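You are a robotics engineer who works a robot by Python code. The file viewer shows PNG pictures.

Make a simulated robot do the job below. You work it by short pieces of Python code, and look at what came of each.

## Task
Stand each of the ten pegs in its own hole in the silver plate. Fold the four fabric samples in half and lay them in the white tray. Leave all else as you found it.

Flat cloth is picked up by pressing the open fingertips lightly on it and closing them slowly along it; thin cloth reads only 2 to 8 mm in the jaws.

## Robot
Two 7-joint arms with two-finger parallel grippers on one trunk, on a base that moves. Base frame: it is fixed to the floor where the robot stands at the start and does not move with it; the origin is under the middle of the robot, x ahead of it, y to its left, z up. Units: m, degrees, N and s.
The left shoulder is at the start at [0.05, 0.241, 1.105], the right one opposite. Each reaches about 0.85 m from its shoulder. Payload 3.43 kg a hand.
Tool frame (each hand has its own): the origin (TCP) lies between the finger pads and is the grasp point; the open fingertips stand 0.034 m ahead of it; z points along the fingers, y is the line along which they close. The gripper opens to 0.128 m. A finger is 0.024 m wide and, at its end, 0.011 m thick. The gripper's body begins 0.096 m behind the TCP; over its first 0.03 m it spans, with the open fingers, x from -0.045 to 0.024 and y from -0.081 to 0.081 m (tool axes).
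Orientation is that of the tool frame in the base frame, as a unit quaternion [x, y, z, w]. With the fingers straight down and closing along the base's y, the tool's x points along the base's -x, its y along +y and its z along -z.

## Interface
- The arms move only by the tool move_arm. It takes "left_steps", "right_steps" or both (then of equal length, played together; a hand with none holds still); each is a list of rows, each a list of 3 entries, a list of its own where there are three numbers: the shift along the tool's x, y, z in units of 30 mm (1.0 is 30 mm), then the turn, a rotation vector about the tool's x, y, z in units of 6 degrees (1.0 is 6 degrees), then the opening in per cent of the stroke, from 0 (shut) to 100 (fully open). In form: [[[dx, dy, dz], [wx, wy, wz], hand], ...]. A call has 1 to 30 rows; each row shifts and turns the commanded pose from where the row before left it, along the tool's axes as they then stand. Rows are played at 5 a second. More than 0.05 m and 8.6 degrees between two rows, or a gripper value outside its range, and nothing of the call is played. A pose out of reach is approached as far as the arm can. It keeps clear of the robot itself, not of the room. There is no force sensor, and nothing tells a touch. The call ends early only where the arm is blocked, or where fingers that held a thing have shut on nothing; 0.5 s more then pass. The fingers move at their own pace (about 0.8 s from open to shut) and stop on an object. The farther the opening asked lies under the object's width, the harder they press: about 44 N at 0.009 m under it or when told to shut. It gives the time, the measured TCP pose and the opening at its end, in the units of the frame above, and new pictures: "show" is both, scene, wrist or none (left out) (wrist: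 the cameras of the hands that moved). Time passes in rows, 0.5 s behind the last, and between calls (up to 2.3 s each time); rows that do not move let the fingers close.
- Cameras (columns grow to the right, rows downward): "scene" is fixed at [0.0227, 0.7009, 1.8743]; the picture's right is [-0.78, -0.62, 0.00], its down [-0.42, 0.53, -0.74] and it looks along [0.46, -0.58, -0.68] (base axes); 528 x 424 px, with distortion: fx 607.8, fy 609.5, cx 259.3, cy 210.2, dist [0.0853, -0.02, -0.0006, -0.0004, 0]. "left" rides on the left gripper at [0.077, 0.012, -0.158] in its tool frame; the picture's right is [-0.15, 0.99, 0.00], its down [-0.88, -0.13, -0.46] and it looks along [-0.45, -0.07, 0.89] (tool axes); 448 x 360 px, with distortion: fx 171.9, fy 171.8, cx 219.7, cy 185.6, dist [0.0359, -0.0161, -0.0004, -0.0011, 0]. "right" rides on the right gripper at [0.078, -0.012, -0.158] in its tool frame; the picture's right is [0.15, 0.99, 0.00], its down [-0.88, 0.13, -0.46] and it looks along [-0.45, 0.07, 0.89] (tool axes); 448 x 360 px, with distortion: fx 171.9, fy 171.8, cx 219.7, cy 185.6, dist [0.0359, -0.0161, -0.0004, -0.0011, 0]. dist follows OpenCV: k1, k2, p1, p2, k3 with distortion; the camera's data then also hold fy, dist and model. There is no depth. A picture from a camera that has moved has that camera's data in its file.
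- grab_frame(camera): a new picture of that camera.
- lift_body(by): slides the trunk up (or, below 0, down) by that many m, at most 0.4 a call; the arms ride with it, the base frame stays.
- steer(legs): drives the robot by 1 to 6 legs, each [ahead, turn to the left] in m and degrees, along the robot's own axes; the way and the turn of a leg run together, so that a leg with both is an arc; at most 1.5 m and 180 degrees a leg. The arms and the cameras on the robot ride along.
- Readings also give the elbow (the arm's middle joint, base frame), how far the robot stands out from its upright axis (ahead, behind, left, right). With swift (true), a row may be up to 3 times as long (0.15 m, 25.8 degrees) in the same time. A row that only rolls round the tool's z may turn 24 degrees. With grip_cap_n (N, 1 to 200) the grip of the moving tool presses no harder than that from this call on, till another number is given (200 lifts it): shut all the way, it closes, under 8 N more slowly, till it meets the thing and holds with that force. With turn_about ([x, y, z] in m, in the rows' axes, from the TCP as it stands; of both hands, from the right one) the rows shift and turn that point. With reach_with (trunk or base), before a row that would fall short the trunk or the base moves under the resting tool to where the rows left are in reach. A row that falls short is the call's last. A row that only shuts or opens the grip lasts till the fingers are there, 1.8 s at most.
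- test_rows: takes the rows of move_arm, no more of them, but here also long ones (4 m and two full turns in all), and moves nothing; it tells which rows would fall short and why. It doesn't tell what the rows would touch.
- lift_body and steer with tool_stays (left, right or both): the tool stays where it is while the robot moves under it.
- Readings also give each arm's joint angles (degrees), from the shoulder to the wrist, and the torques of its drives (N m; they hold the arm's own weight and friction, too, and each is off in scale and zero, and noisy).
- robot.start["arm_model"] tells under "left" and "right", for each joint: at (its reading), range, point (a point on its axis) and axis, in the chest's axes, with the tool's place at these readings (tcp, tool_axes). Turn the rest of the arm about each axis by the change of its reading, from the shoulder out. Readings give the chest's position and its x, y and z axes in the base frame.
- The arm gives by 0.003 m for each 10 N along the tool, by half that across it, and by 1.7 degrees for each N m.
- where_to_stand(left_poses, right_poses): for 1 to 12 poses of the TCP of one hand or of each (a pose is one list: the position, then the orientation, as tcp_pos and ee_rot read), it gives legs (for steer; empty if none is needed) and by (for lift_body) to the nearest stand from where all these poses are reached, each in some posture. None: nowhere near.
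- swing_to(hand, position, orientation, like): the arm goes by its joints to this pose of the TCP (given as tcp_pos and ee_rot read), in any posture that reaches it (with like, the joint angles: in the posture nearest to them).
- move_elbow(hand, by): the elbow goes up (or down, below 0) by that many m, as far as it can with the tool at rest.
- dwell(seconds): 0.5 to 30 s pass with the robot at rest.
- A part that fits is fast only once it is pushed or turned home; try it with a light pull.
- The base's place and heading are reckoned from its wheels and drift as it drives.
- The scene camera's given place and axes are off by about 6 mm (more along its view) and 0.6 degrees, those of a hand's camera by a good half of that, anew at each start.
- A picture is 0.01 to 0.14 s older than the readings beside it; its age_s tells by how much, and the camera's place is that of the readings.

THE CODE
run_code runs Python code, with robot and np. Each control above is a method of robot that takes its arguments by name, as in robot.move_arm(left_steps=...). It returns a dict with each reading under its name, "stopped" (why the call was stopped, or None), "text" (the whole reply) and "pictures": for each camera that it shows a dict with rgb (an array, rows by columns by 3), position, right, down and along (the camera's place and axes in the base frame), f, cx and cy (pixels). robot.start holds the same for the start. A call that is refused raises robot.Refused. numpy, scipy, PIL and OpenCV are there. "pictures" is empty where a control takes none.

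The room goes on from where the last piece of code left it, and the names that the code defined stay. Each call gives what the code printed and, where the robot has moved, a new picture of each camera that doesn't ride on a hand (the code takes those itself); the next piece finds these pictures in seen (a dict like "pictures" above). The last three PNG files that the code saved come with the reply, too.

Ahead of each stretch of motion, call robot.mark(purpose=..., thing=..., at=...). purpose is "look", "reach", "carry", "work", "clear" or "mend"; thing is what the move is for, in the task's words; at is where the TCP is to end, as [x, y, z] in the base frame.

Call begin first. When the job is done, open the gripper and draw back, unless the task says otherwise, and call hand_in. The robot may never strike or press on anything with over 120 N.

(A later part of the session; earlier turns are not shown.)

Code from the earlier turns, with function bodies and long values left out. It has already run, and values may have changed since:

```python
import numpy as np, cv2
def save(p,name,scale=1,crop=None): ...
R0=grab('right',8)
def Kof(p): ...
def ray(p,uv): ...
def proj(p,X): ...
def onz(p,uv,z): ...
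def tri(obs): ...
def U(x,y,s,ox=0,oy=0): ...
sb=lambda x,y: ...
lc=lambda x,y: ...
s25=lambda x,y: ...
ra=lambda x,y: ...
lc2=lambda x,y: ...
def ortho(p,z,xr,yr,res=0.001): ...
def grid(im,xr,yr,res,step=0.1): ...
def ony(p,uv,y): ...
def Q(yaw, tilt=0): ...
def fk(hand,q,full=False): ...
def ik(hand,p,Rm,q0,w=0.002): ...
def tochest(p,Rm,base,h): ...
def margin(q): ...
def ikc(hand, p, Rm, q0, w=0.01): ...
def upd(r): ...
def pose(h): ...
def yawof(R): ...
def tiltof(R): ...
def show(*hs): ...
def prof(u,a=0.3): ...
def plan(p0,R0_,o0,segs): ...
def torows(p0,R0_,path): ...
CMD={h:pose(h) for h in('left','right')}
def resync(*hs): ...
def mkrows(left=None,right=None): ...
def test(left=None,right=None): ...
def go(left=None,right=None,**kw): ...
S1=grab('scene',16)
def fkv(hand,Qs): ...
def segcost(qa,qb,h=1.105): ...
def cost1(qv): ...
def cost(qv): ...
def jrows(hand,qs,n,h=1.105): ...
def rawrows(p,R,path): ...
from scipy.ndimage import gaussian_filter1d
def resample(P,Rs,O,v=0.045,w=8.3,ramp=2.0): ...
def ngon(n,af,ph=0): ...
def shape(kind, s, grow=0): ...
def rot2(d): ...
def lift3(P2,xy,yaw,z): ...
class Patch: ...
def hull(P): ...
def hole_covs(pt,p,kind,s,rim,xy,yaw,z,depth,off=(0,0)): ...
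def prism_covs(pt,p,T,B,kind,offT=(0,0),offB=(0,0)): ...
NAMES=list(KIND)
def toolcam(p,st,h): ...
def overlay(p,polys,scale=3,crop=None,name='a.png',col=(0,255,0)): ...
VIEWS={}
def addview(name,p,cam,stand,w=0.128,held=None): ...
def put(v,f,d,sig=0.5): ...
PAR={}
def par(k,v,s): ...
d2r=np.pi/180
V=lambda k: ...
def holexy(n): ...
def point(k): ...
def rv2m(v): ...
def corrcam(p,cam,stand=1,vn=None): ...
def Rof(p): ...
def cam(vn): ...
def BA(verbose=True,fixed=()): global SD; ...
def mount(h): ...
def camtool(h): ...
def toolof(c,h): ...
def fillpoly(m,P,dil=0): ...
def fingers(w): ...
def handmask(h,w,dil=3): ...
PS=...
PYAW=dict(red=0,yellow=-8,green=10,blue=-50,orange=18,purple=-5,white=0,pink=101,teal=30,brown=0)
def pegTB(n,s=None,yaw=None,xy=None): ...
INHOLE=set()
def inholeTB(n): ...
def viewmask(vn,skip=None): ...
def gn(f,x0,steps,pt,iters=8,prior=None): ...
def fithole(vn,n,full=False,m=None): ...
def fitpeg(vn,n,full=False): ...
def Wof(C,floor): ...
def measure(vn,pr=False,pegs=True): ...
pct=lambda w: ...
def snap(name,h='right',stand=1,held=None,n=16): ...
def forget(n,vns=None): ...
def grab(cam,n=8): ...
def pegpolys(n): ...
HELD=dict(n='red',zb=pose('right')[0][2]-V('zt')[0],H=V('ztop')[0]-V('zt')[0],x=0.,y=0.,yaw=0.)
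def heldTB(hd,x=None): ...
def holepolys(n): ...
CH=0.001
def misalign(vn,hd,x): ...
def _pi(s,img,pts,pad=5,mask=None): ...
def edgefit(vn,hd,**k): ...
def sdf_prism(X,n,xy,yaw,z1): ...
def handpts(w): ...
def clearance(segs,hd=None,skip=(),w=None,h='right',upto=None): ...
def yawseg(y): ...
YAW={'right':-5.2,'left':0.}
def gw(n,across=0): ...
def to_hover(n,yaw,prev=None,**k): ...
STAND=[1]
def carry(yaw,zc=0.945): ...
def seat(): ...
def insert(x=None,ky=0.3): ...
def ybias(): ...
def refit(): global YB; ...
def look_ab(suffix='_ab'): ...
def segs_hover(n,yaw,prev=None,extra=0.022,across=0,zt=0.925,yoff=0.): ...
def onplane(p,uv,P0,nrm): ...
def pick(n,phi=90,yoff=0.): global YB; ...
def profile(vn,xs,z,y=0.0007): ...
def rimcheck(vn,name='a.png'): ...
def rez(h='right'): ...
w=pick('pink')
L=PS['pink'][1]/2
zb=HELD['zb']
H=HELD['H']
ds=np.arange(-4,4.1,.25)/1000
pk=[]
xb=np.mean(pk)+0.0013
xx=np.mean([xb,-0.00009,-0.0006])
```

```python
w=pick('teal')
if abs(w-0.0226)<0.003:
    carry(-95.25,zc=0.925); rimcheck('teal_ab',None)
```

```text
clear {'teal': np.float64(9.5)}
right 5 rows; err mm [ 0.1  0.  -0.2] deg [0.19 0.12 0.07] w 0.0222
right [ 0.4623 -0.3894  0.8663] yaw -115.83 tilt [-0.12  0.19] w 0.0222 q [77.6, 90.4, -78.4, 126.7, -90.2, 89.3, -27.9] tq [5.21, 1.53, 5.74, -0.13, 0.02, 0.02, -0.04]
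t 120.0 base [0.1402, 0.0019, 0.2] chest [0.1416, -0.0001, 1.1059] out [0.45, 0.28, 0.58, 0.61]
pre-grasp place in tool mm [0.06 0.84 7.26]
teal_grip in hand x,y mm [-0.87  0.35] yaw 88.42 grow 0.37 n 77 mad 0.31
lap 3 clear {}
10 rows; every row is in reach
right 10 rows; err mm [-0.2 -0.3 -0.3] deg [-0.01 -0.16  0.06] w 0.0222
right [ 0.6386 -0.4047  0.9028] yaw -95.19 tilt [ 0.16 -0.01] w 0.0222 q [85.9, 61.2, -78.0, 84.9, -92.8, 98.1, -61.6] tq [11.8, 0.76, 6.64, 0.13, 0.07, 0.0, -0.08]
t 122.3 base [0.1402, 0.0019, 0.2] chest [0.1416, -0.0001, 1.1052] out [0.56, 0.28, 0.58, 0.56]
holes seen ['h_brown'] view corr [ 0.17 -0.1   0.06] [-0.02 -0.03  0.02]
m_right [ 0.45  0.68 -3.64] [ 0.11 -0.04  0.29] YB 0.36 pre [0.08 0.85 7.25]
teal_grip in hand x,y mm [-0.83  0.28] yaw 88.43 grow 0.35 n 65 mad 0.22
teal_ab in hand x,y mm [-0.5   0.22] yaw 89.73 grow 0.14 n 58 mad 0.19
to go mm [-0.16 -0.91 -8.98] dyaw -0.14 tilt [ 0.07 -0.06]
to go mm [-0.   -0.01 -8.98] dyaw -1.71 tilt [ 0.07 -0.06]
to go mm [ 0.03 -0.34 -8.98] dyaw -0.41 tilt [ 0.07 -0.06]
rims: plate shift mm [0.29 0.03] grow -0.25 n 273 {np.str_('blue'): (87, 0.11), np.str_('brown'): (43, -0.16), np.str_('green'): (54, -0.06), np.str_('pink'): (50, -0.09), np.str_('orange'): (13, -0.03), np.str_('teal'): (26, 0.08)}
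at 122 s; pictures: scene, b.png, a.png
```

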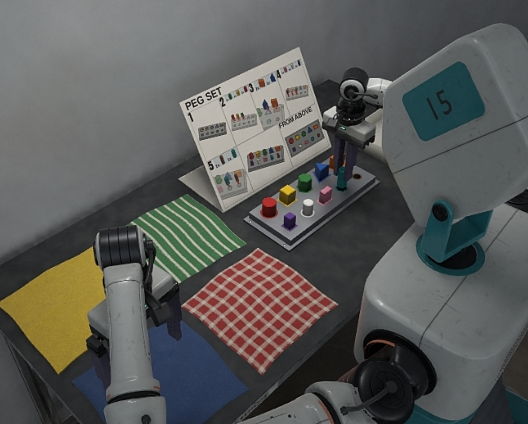

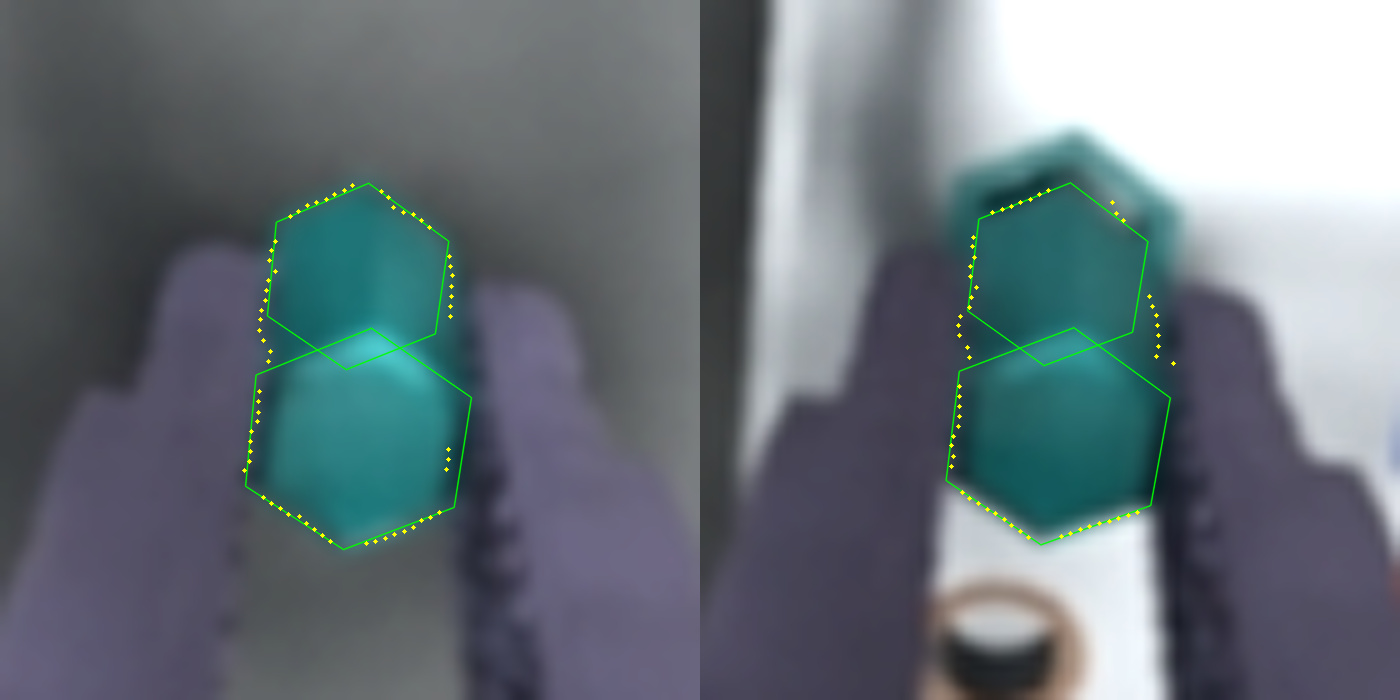

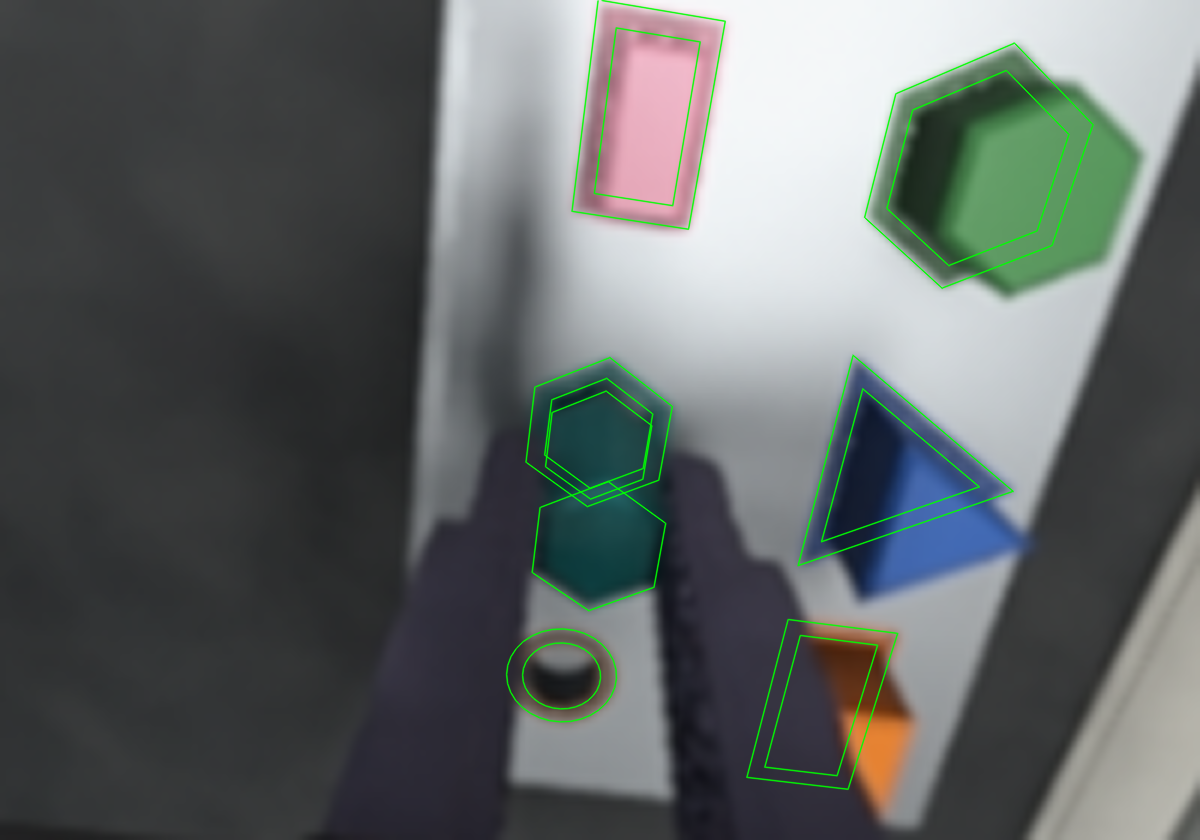

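```python
rez(); print(insert(np.array([-0.0005,0.0003,89.9,0])))
S5=grab('scene',8); L3=grab('left',12)
xr=(0.3,1.15);yr=(-0.95,0.65)
Sc=cam('S'); c0=dict(Sc); c0['rgb']=S1['rgb']
save(grid(ortho(c0,V('zt')[0]+.002,xr,yr,0.0011),xr,yr,0.0011),'a.png')
save(np.clip(S5['rgb']*1.3,0,255).astype(np.uint8),'b.png',2.5)
```

```text
use [-0.0005  0.0003 89.9     0.    ] to go [-0.05 -0.34 -8.98] -0.24
right 5 rows; err mm [ 0.4  0.  -0.2] deg [-0.16  0.01 -0.19] w 0.0222
dtorque [ 0.13  0.24 -0.08  0.03 -0.05 -0.06  0.01]
right 4 rows; err mm [0.1 0.1 1.4] deg [-0.08 -0.08 -0.19] w 0.0222
right [ 0.6387 -0.4049  0.8742] yaw -95.68 tilt [ 0.08 -0.08] w 0.0222 q [82.7, 61.5, -78.8, 85.2, -93.9, 94.4, -61.1] tq [10.84, 0.77, 5.95, 0.62, 0.06, -0.19, -0.01]
t 124.6 base [0.1402, 0.0019, 0.1] chest [0.1415, 0.0, 1.1053] out [0.56, 0.28, 0.58, 0.57]
above pick level mm 7.9
True
at 125 s; pictures: scene, c.png, a.png, b.png
```

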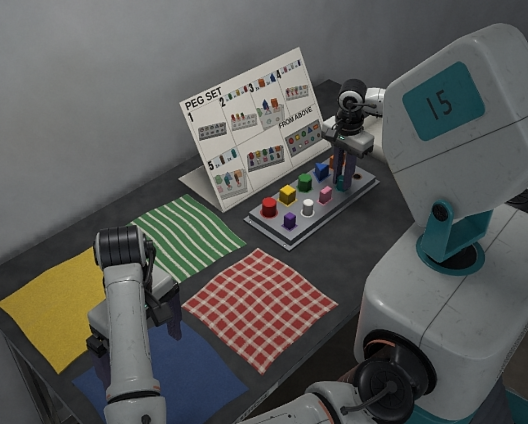

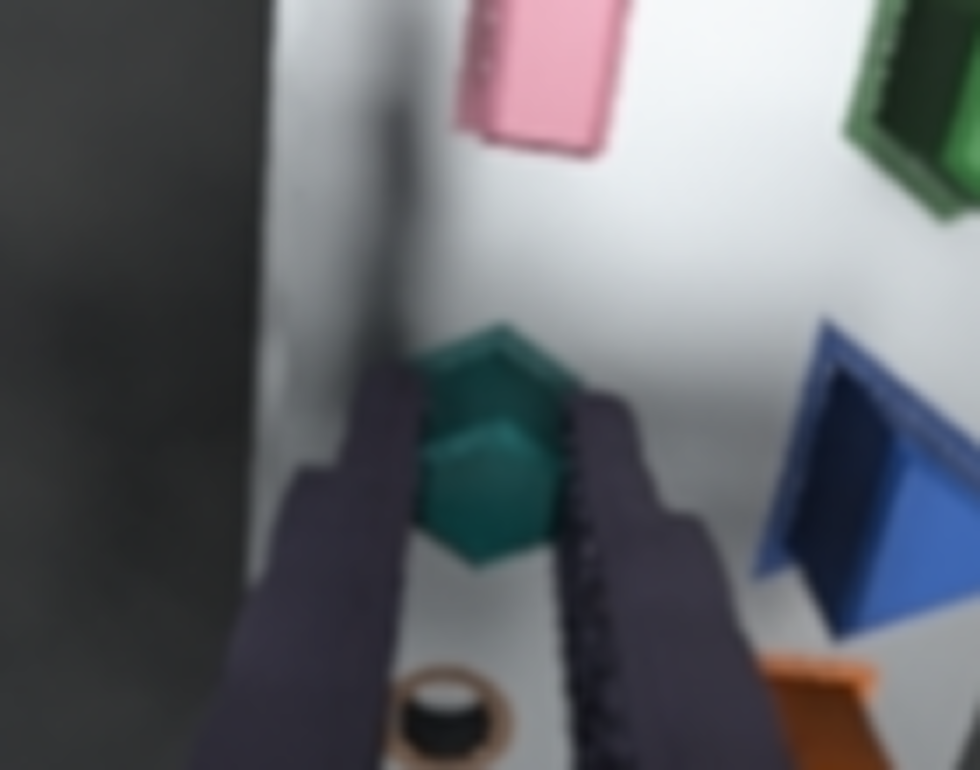

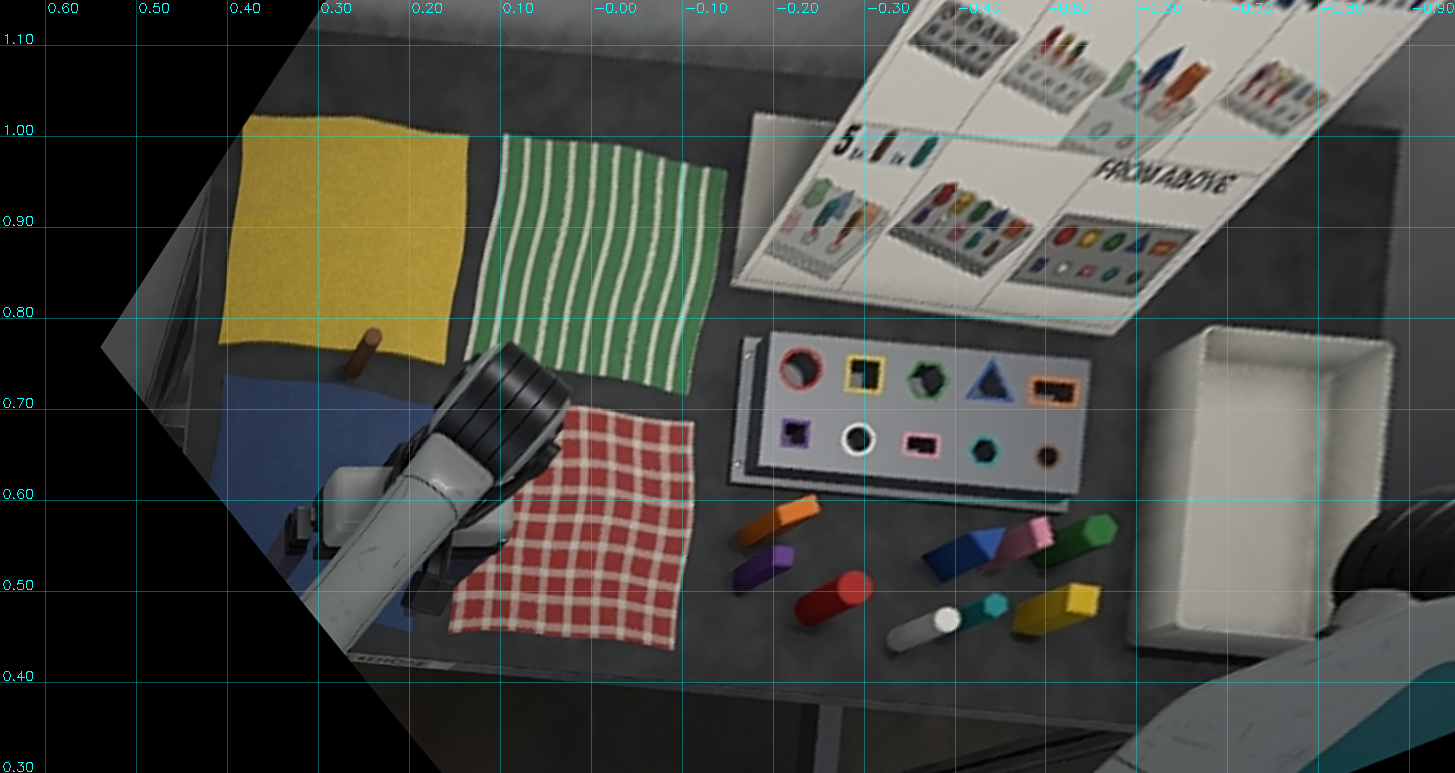

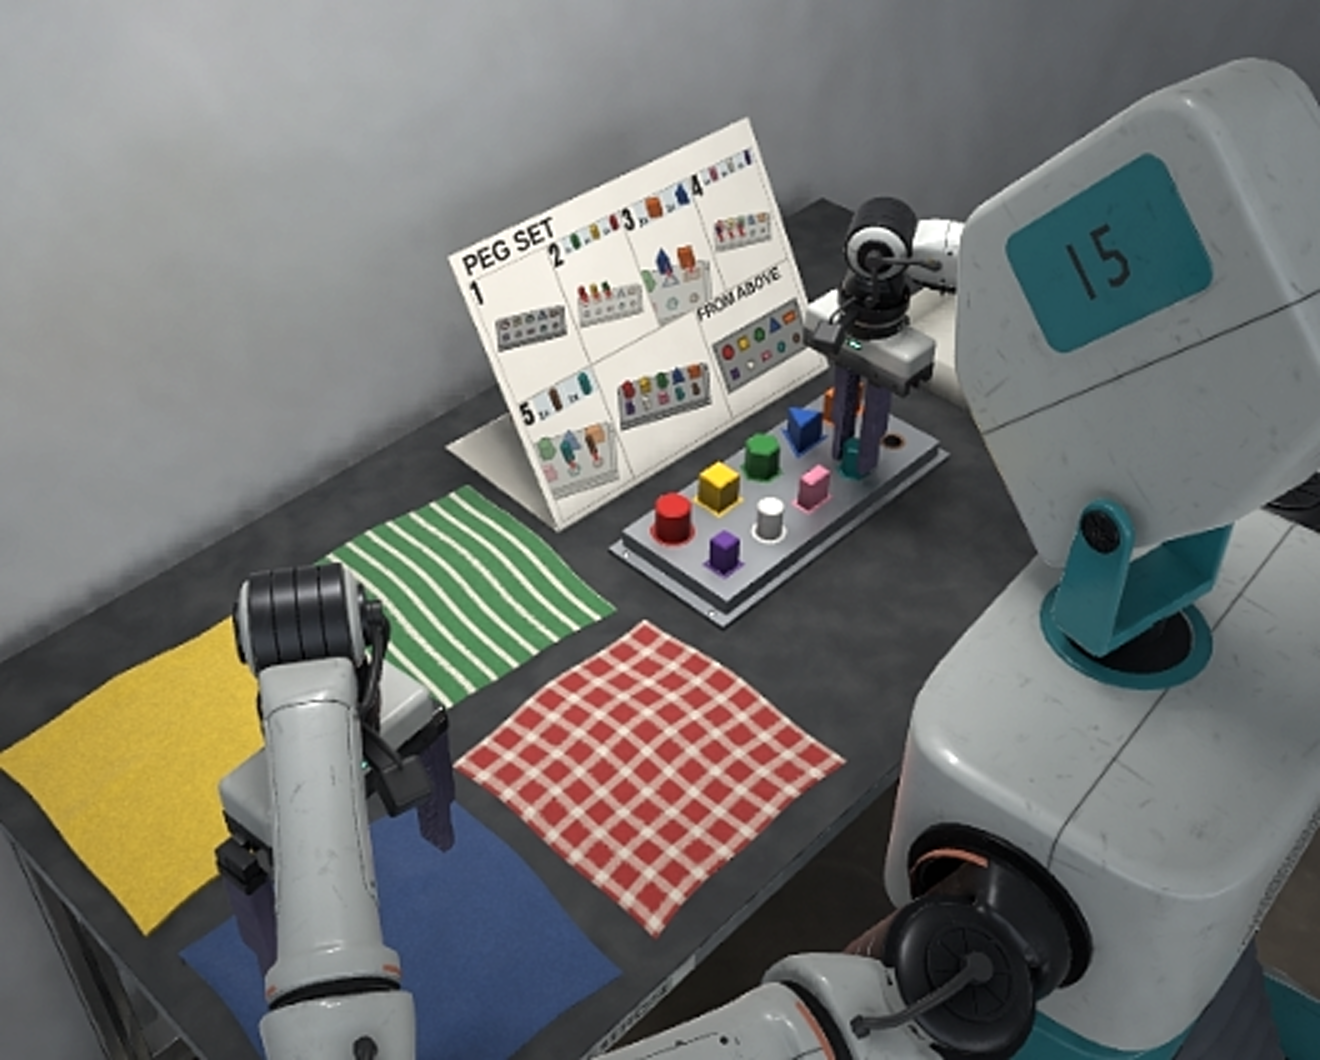

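```python
def br(im,g=0.7): return np.clip(255*(im/255.)**g,0,255).astype(np.uint8)
names=['purple_hov','purple_grip','orange_hov','white_hov','red_hov','red_grip']
save(np.vstack([np.hstack([br(VIEWS[n]['p']['rgb']) for n in names[i:i+3]]) for i in(0,3)]),'a.png',1.15)
print(onz(cam('L1'),s25(995,178),0),onz(cam('L2'),s25(1012,102),0))
# silhouette rays of the right leg in the first right picture
for nm,q in dict(hipdisc=(1065,15),thighfront1=(1120,40),thighfront2=(1060,110),thighfront3=(1050,180),thighlow=(900,258),knee=(811,265)).items():
    print(nm,[ony(cam('R0'),s25(*q),y).round(3) for y in(-0.19,-0.16,-0.12,-0.08)])
save(br(R0['rgb']),'b.png',2.5)
```

```text
[0.3514 1.3881 0.    ] [0.3478 1.3888 0.    ]
hipdisc [array([-0.074, -0.19 ,  0.67 ]), array([-0.092, -0.16 ,  0.634]), array([-0.115, -0.12 ,  0.586]), array([-0.138, -0.08 ,  0.538])]
thighfront1 [array([-0.042, -0.19 ,  0.734]), array([-0.057, -0.16 ,  0.703]), array([-0.077, -0.12 ,  0.661]), array([-0.097, -0.08 ,  0.62 ])]
thighfront2 [array([ 0.001, -0.19 ,  0.706]), array([-0.01 , -0.16 ,  0.672]), array([-0.026, -0.12 ,  0.628]), array([-0.042, -0.08 ,  0.583])]
thighfront3 [array([ 0.054, -0.19 ,  0.728]), array([ 0.046, -0.16 ,  0.696]), array([ 0.035, -0.12 ,  0.654]), array([ 0.025, -0.08 ,  0.612])]
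thighlow [array([ 0.116, -0.19 ,  0.599]), array([ 0.113, -0.16 ,  0.557]), array([ 0.109, -0.12 ,  0.502]), array([ 0.105, -0.08 ,  0.447])]
knee [array([ 0.13 , -0.19 ,  0.423]), array([ 0.128, -0.16 ,  0.368]), array([ 0.126, -0.12 ,  0.295]), array([ 0.123, -0.08 ,  0.222])]
at 125 s; pictures: a.png, b.png
```

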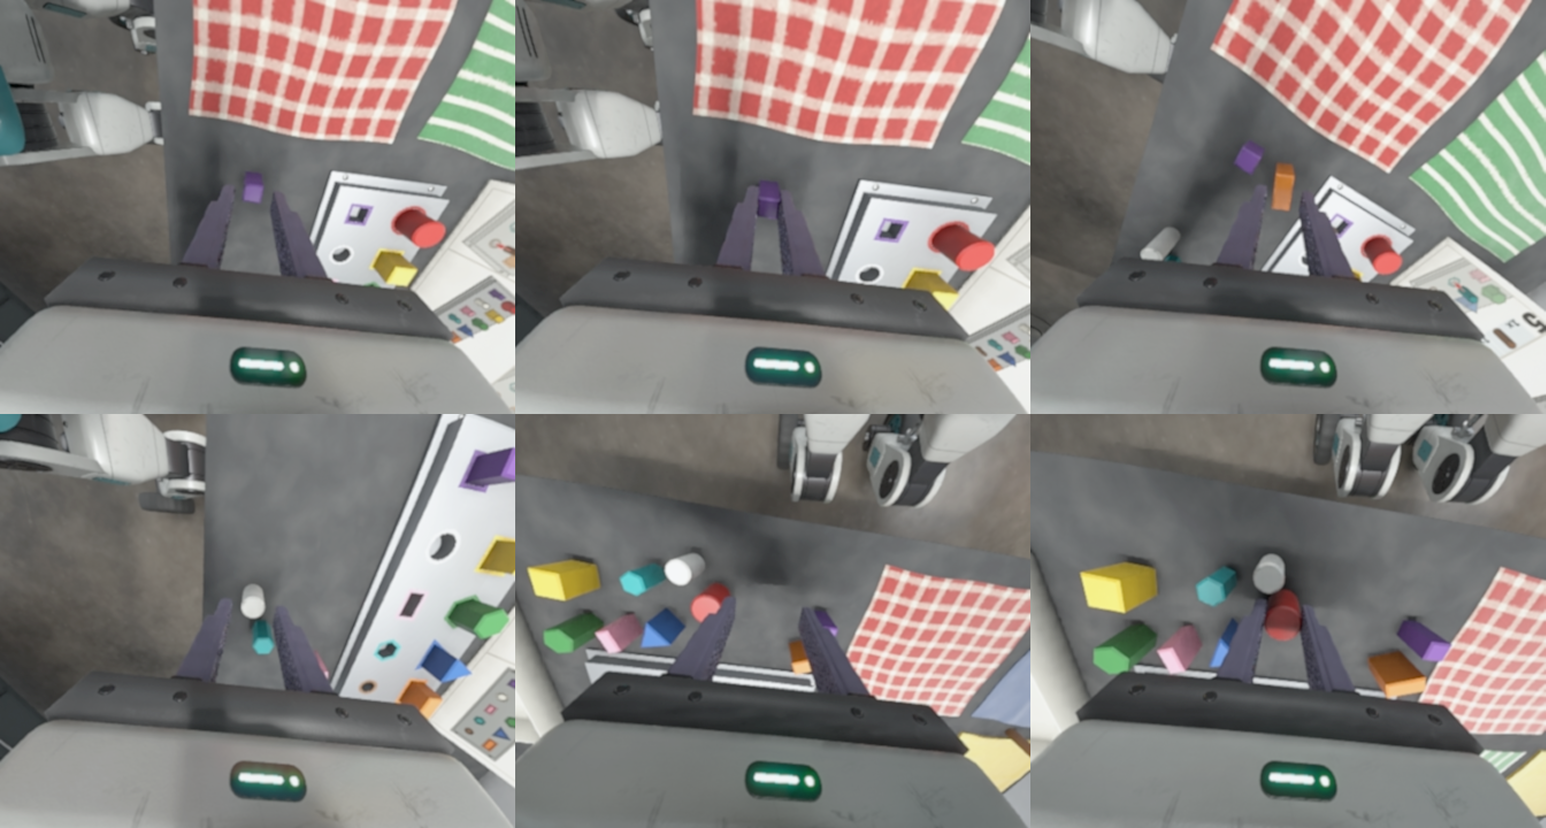

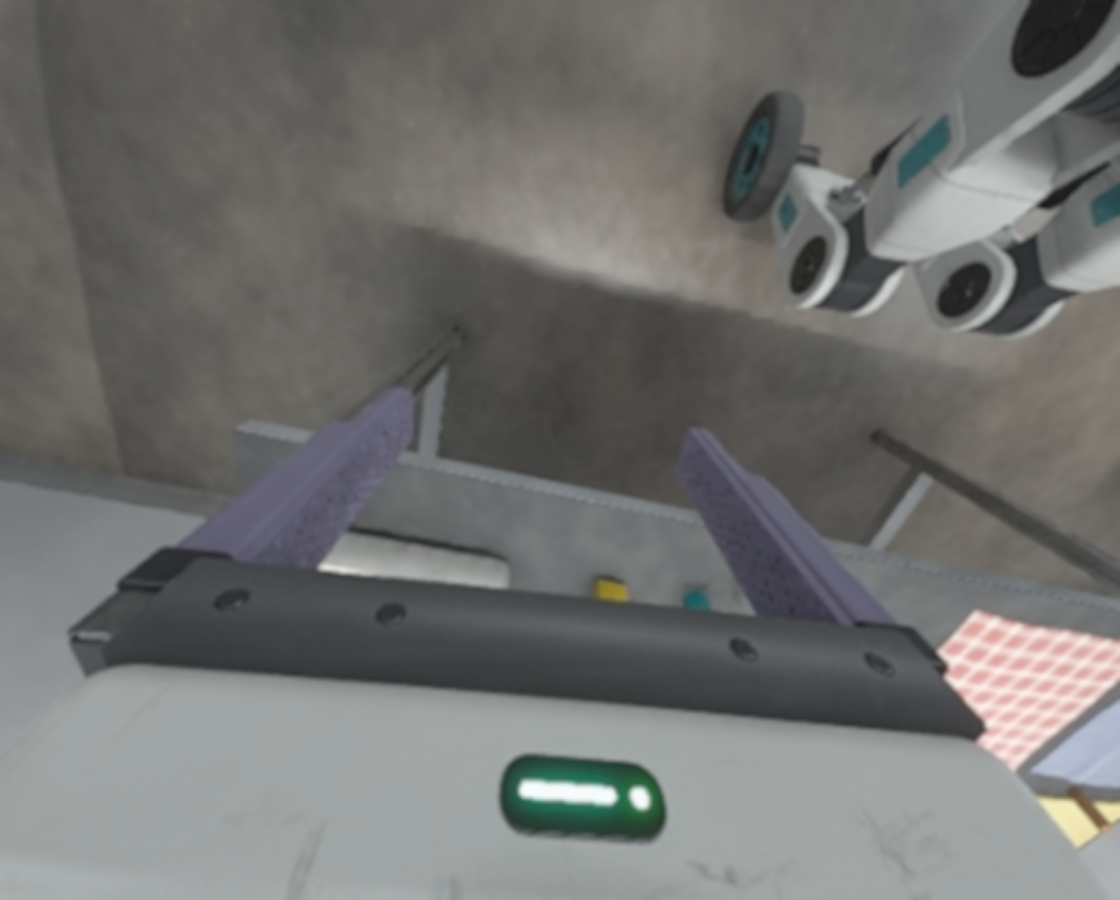

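```python
INHOLE.add('teal'); P,R=CMD['right']
robot.mark(purpose='clear',thing='teal peg',at=[P[0],P[1],0.93])
go(right=[dict(o=pct(0.036),n=1),dict(p=[P[0],P[1],0.93],n=4,a=0.25),dict(p=[0.70,-0.26,0.935],o=pct(0.044),n=5,lap=1)])
t=point('t_brown'); print(t)
robot.mark(purpose='reach',thing='brown peg',at=[t[0],t[1],0.867])
r=upd(robot.steer(legs=[[0,45]])); resync('left','right'); show('left','right'); YAW['right']=yawof(CMD['right'][1])
STAND[0]=2; par('stand2',np.zeros(3),[.003,.003,.7*d2r])
p=snap('brown_far',stand=2)
overlay(cam('brown_far'),pegpolys('brown')+[point('c_'+k)[None]+np.array([[.002,0,0],[0,.002,0],[-.002,0,0],[0,-.002,0]]) for k in('rfl','bfr','ynr','ynl','bnr','rnl')],4,(60,30,400,280))
```

```text
right 9 rows; err mm [0.4 0.5 0.1] deg [-0.08  0.08 -0.19] w 0.0441
[0.742  0.262  0.8604]
left [0.1678 0.5374 1.0297] yaw 45.28 tilt [-0.11 -0.04] w 0.1279 q [113.2, 68.5, -88.3, 104.9, -75.1, 110.1, -140.7] tq [8.38, -2.83, 5.16, -1.94, -0.07, 0.03, -0.01]
right [0.7191 0.2132 0.9352] yaw -50.05 tilt [-0.05 -0.1 ] w 0.0441 q [91.1, 37.4, -79.2, 73.0, -92.5, 101.4, -49.3] tq [14.46, -0.05, 6.4, 0.61, 0.13, -0.08, -0.08]
t 130.0 base [0.1401, 0.0002, 44.9] chest [0.141, -0.0002, 1.1049] out [0.63, 0.28, 0.58, 0.48]
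at 130 s; pictures: scene, a.png
```

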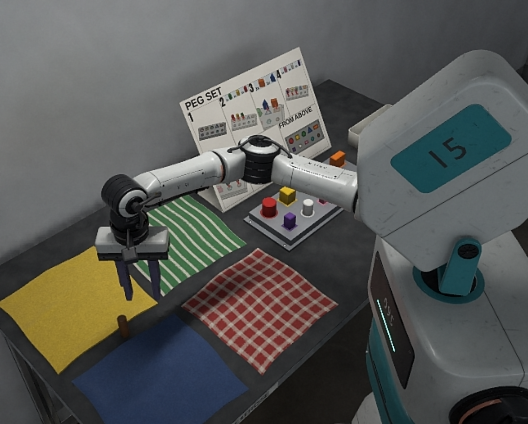

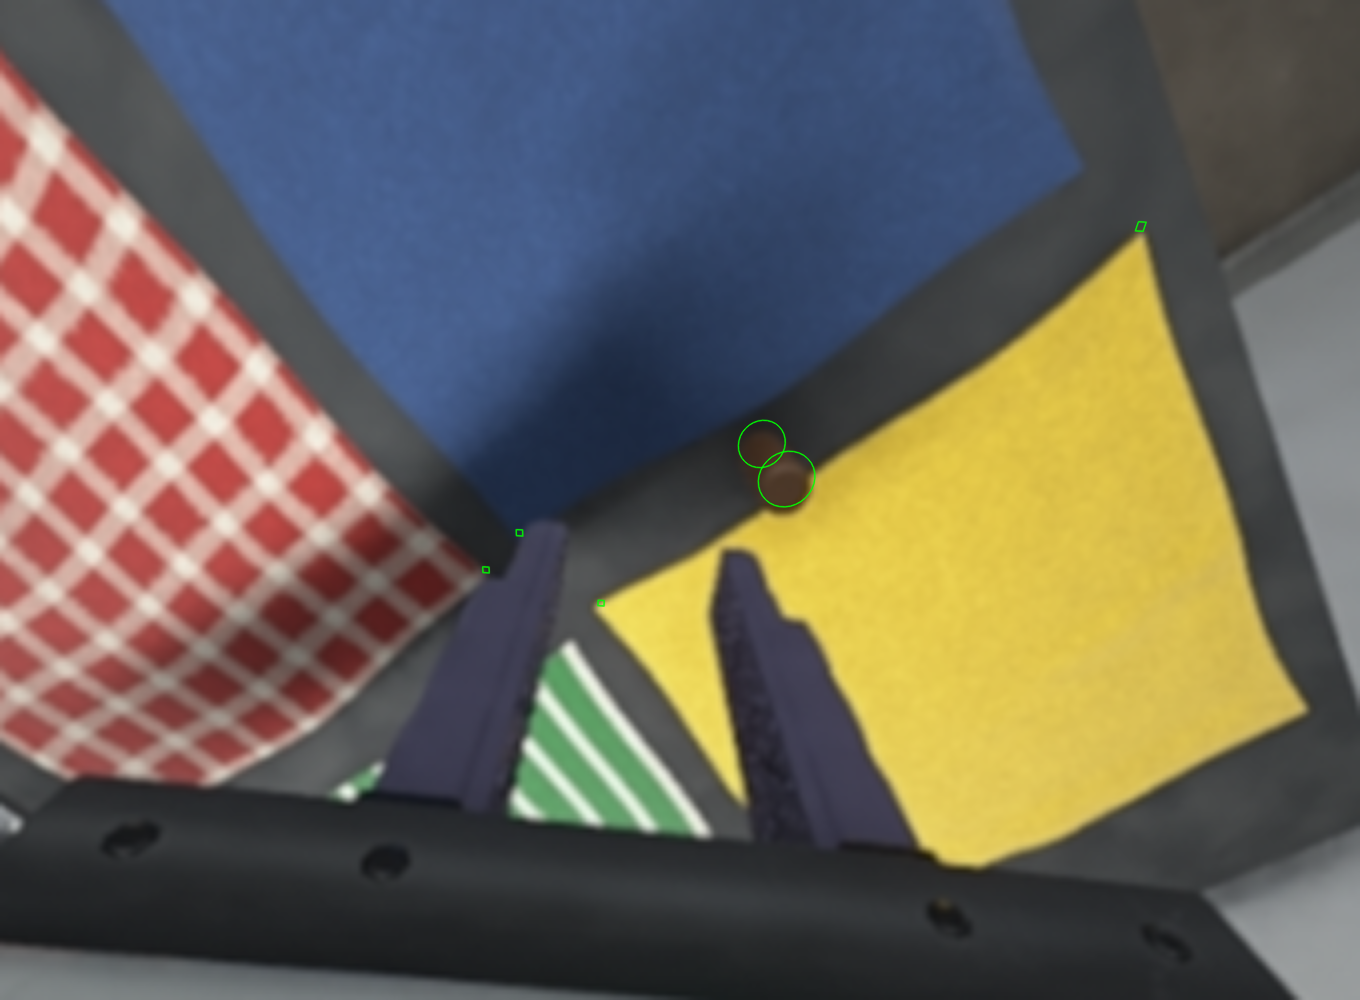

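```python
forget('brown'); PAR.pop('stand2'); par('pz_brown',0,.0003)
for vn in VIEWS:
    if vn!='brown_far' and 'ontable' in VIEWS[vn]: VIEWS[vn]['ontable'].discard('brown')
xy=onz(cam('brown_far'),U(785,485,4,60,30),V('ztop')[0]); par('p_brown',xy[:2],.2); print(xy)
o=fitpeg('brown_far','brown'); print(o[0],o[2])
VIEWS['brown_far']['obs']['t_brown']=(o[4],np.eye(2)/0.3); BA(False); t=point('t_brown'); print(t)
segs=[dict(p=[t[0],t[1],0.907],n=4)]; print(clearance(segs)); test(right=segs); go(right=segs); rez(); show('right')
snap('brown_hov',stand=2); o=fitpeg('brown_hov','brown'); print(o[0],o[2])
overlay(cam('brown_hov'),pegpolys('brown'),8,(160,120,280,210))
```

```text
[0.7438 0.2604 0.8592]
[-0.6982  0.5688 -3.0682 -5.6082  0.    ] 7.8173707107645445
[0.7439 0.2592 0.859 ]
{'brown': np.float64(17.0)}
4 rows; every row is in reach
right 4 rows; err mm [ 0.  -0.1 -0.5] deg [-0.06  0.15 -0.  ] w 0.0441
right [0.7439 0.2591 0.9065] yaw -50.05 tilt [-0.2  -0.16] w 0.0441 q [89.8, 26.8, -80.9, 54.2, -95.3, 97.4, -57.7] tq [17.09, -0.82, 5.31, 0.86, -0.06, -0.05, 0.01]
t 131.1 base [0.14, 0.0002, 44.9] chest [0.1408, 0.0, 1.1049] out [0.68, 0.28, 0.58, 0.43]
[ 0.1862  0.2091  7.1635 -2.4258  0.    ] 7.290884016215599
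at 131 s; pictures: scene, a.png
```

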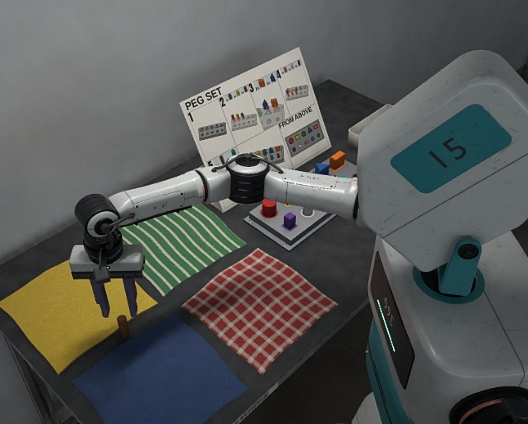

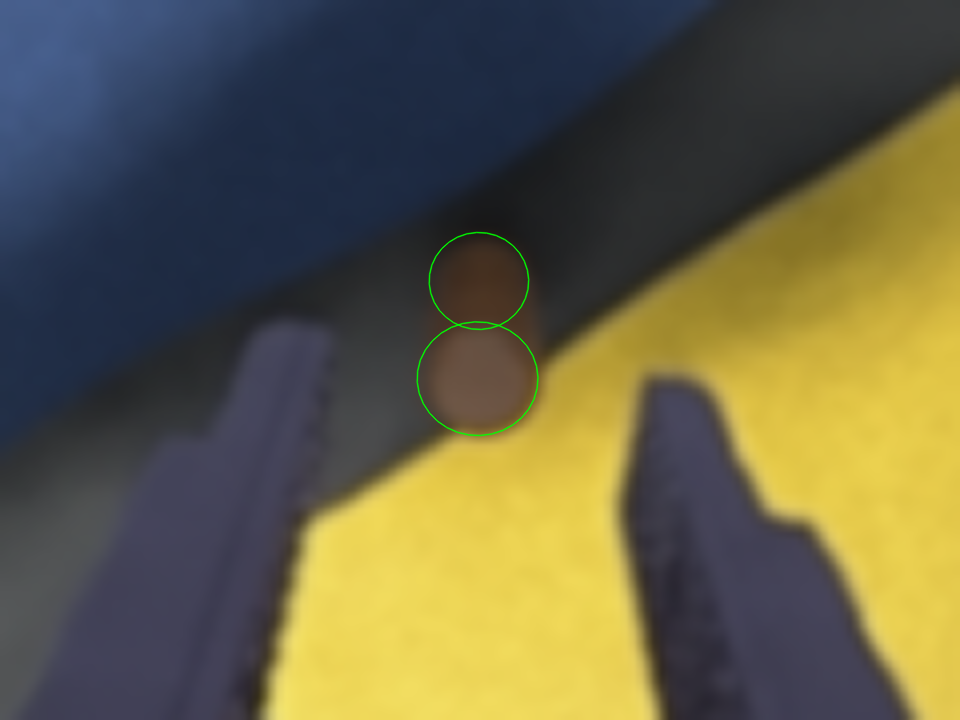

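```python
VIEWS['brown_hov']['obs']['t_brown']=(o[4],np.eye(2)/0.25)
robot.mark(purpose='reach',thing='brown peg',at=[t[0],t[1],0.867])
_measure=measure
measure=lambda vn,*a,**k: None
w=pick('brown'); measure=_measure
save(HELD['img'],'b.png')
if abs(w-0.0195)<0.003:
    h=point('h_brown'); P,R=CMD['right']
    robot.mark(purpose='carry',thing='brown peg to its hole',at=[h[0],h[1],0.875])
    go(right=[dict(p=[P[0],P[1],0.95],n=4)])
    r=upd(robot.steer(legs=[[0,-50]])); resync('left','right'); show('left','right'); YAW['right']=yawof(CMD['right'][1])
    STAND[0]=3; par('stand3',np.zeros(3),[.004,.004,1*d2r])
    p=snap('brown_way',stand=3,held=np.concatenate(heldTB(HELD)))
    overlay(cam('brown_way'),sum([holepolys(m) for m in NAMES],[]),4,(60,30,400,280))
```

```text
clear {'brown': np.float64(11.4)}
right 5 rows; err mm [-0.3  0.9  0.1] deg [0. 0. 0.] w 0.0179
right [0.7432 0.2597 0.8666] yaw -50.05 tilt [-0.05 -0.1 ] w 0.0179 q [86.0, 27.2, -81.8, 55.1, -96.5, 93.3, -57.3] tq [16.43, -0.24, 5.4, 0.71, 0.05, 0.02, -0.04]
t 134.2 base [0.14, 0.0003, 44.9] chest [0.1408, 0.0, 1.1049] out [0.68, 0.28, 0.58, 0.43]
pre-grasp place in tool mm [-0.95  0.28  7.53]
brown_grip in hand x,y mm [-1.97  0.78] yaw 90.00 grow -0.19 n 61 mad 0.20
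right 4 rows; err mm [-0.2  0.8  0.4] deg [-0.06  0.15 -0.  ] w 0.0179
left [0.5704 0.3255 1.0292] yaw -4.81 tilt [-0.11  0.  ] w 0.1279 q [113.2, 68.5, -88.3, 104.9, -75.2, 110.2, -140.7] tq [8.64, -2.47, 5.46, -1.67, -0.02, -0.12, -0.14]
right [ 0.726  -0.2948  0.9502] yaw -100.14 tilt [-0.25 -0.06] w 0.0179 q [94.0, 25.8, -80.1, 52.6, -94.3, 101.6, -58.1] tq [16.9, -0.65, 5.12, 0.39, 0.02, 0.09, -0.01]
t 138.2 base [0.1427, -0.0023, -4.8] chest [0.1408, 0.0002, 1.1049] out [0.68, 0.28, 0.58, 0.42]
at 138 s; pictures: scene, b.png, a.png
```

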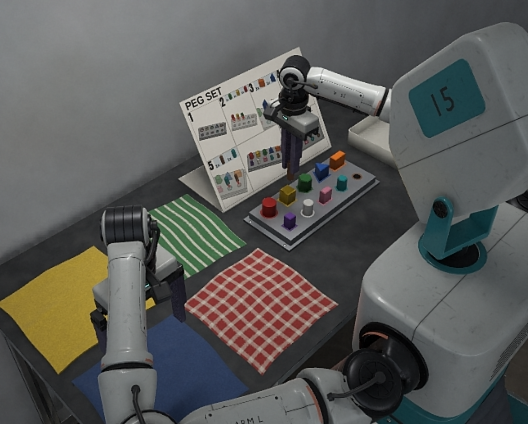

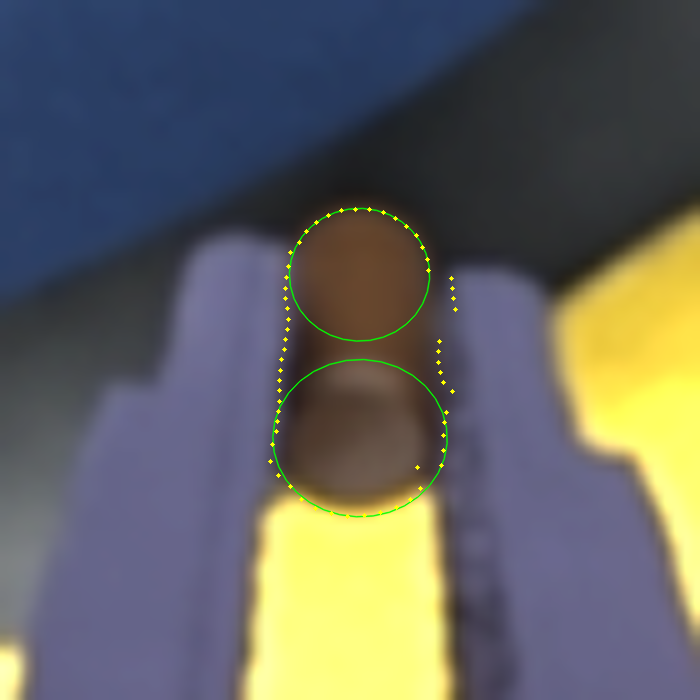

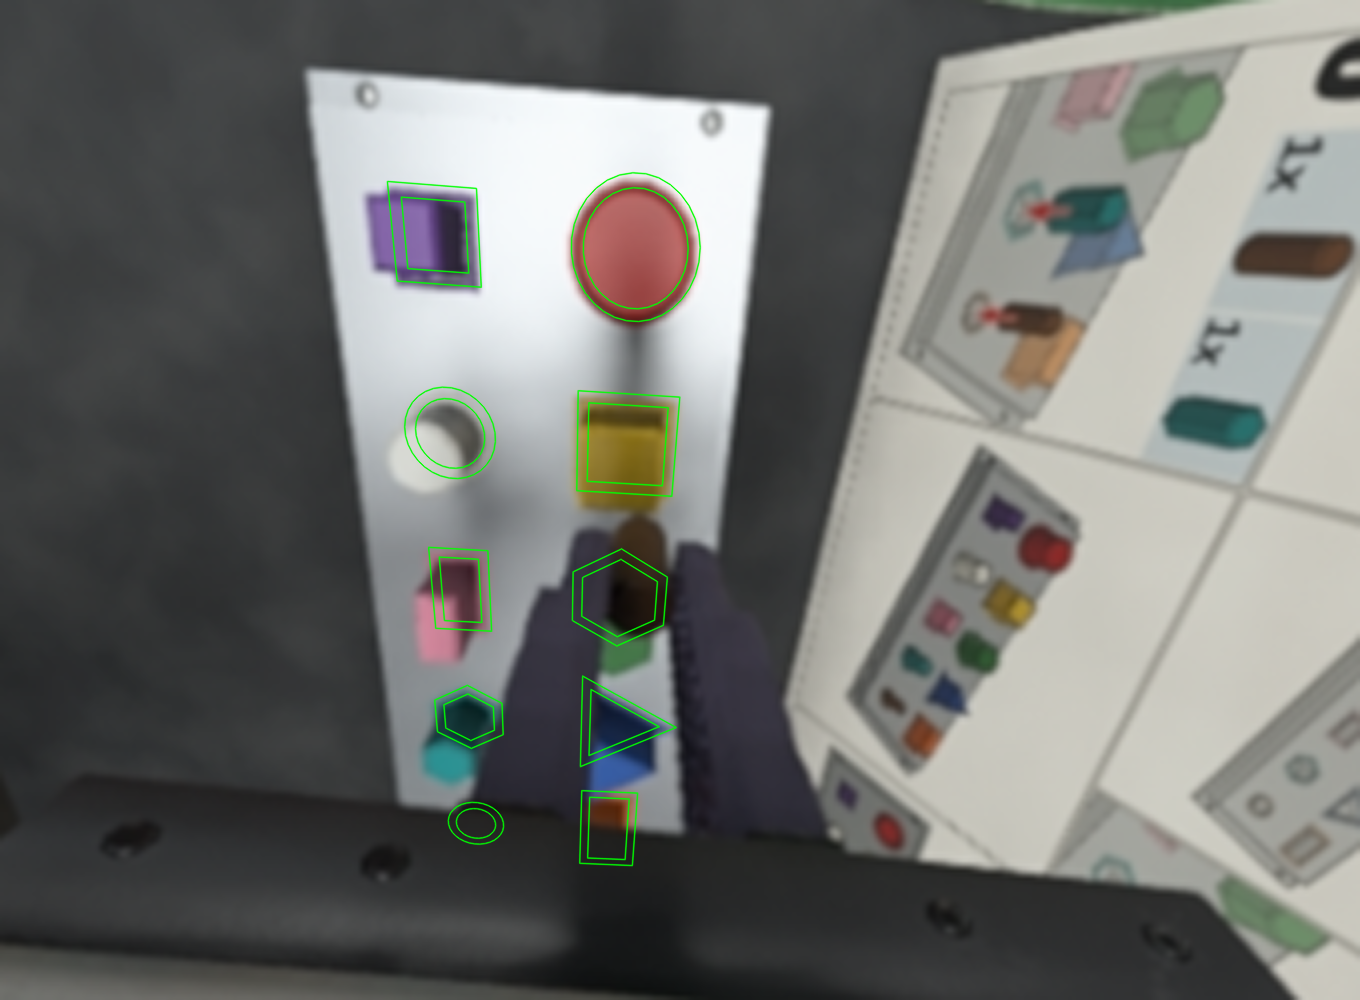

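```python
PS['brown']=[0.0188]
def reg(vn,k='stand3',n=3):
    for i in range(n):
        sh=rimcheck(vn,None); PAR[k][0][:2]-=sh
_n=HELD['n']; HELD['n']='yellow'; PAR['stand3'][0][:2]=[0.0007,0.0015]; reg('brown_way'); HELD['n']=_n; print(V('stand3'))
h=point('h_brown')-np.r_[V('stand3')[:2],0]; P,R=CMD['right']; xy=h[:2]-R.apply([-0.0017,0.0006,0])[:2]
segs=[dict(p=[xy[0],xy[1],0.948],n=7),dict(p=[xy[0],xy[1],h[2]+0.009+HELD['zb']],n=4,lap=1)]
cl=clearance(segs,HELD,w=0.018); print(cl); assert min(cl.values(),default=99)>8
test(right=segs); go(right=segs); show('right')
vn='brown_ab'; snap(vn,stand=3,held=np.concatenate(heldTB(HELD))); HELD['vn']=vn; reg(vn); print(V('stand3'))
HELD['x']=-0.0017; HELD['y']=0.0006
HELD['xg'],i1=edgefit('brown_grip',HELD,rng_=1.5); xw,i2=edgefit('brown_way',HELD,rng_=1.5); HELD['xa'],i3=edgefit(vn,HELD,rng_=1.2)
for xx in(HELD['xg'],xw,HELD['xa']): d,dy,tl=misalign(vn,HELD,xx); print('to go mm',(d*1000).round(2),'tilt',tl.round(2))
save(np.hstack([i2,i3]),'b.png'); x=HELD['xa']; ct=camtool('right')
overlay(cam(vn),sum([holepolys(m) for m in NAMES],[])+[proj(ct,P) for P in heldTB(HELD,[x[0],x[1],x[2],HELD['zb']])],6,(120,70,320,210),'a.png')
```

```text
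rims: plate shift mm [-0.26 -0.13] grow -0.13 n 200 {np.str_('purple'): (63, 0.13), np.str_('pink'): (20, -0.47), np.str_('red'): (54, -0.15), np.str_('yellow'): (63, 0.03)}
rims: plate shift mm [-0.02 -0.  ] grow -0.12 n 222 {np.str_('purple'): (63, 0.12), np.str_('pink'): (18, -0.46), np.str_('red'): (55, -0.2), np.str_('yellow'): (86, 0.07)}
rims: plate shift mm [-0. -0.] grow -0.12 n 222 {np.str_('purple'): (63, 0.12), np.str_('pink'): (18, -0.48), np.str_('red'): (55, -0.18), np.str_('yellow'): (86, 0.07)}
[0.001  0.0016 0.    ]
{'blue': np.float64(21.5), 'green': np.float64(19.5), 'yellow': np.float64(20.2), 'teal': np.float64(19.2)}
10 rows; every row is in reach
right 10 rows; err mm [-0.1 -0.3 -0.7] deg [ 0.07 -0.09 -0.  ] w 0.0179
right [ 0.6315 -0.4732  0.9028] yaw -100.14 tilt [-0.16  0.01] w 0.0179 q [87.2, 56.5, -79.0, 72.2, -94.1, 97.9, -69.5] tq [12.93, 0.44, 6.06, 0.79, 0.04, -0.03, 0.0]
t 140.6 base [0.1427, -0.0023, -4.8] chest [0.1408, 0.0, 1.1049] out [0.6, 0.28, 0.58, 0.55]
rims: plate shift mm [-0.31  0.02] grow -0.04 n 132 {np.str_('orange'): (64, 0.09), np.str_('teal'): (12, -0.07), np.str_('blue'): (56, -0.07)}
rims: plate shift mm [-0.    0.03] grow -0.05 n 135 {np.str_('orange'): (65, 0.04), np.str_('teal'): (14, -0.06), np.str_('blue'): (56, -0.11)}
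rims: plate shift mm [-0.  0.] grow -0.05 n 135 {np.str_('orange'): (65, 0.05), np.str_('teal'): (14, -0.05), np.str_('blue'): (56, -0.1)}
[0.0013 0.0016 0.    ]
brown_grip in hand x,y mm [-1.95  0.73] yaw 90.00 grow 0.13 n 60 mad 0.18
brown_way in hand x,y mm [-2.07  0.7 ] yaw 90.00 grow -0.11 n 60 mad 0.21
brown_ab in hand x,y mm [-1.58  0.66] yaw 90.00 grow -0.21 n 56 mad 0.46
to go mm [ 0.06  0.25 -8.41] tilt [-0.16  0.01]
to go mm [ 0.11  0.36 -8.41] tilt [-0.16  0.01]
to go mm [ 0.06 -0.13 -8.41] tilt [-0.16  0.01]
at 141 s; pictures: scene, b.png, a.png
```

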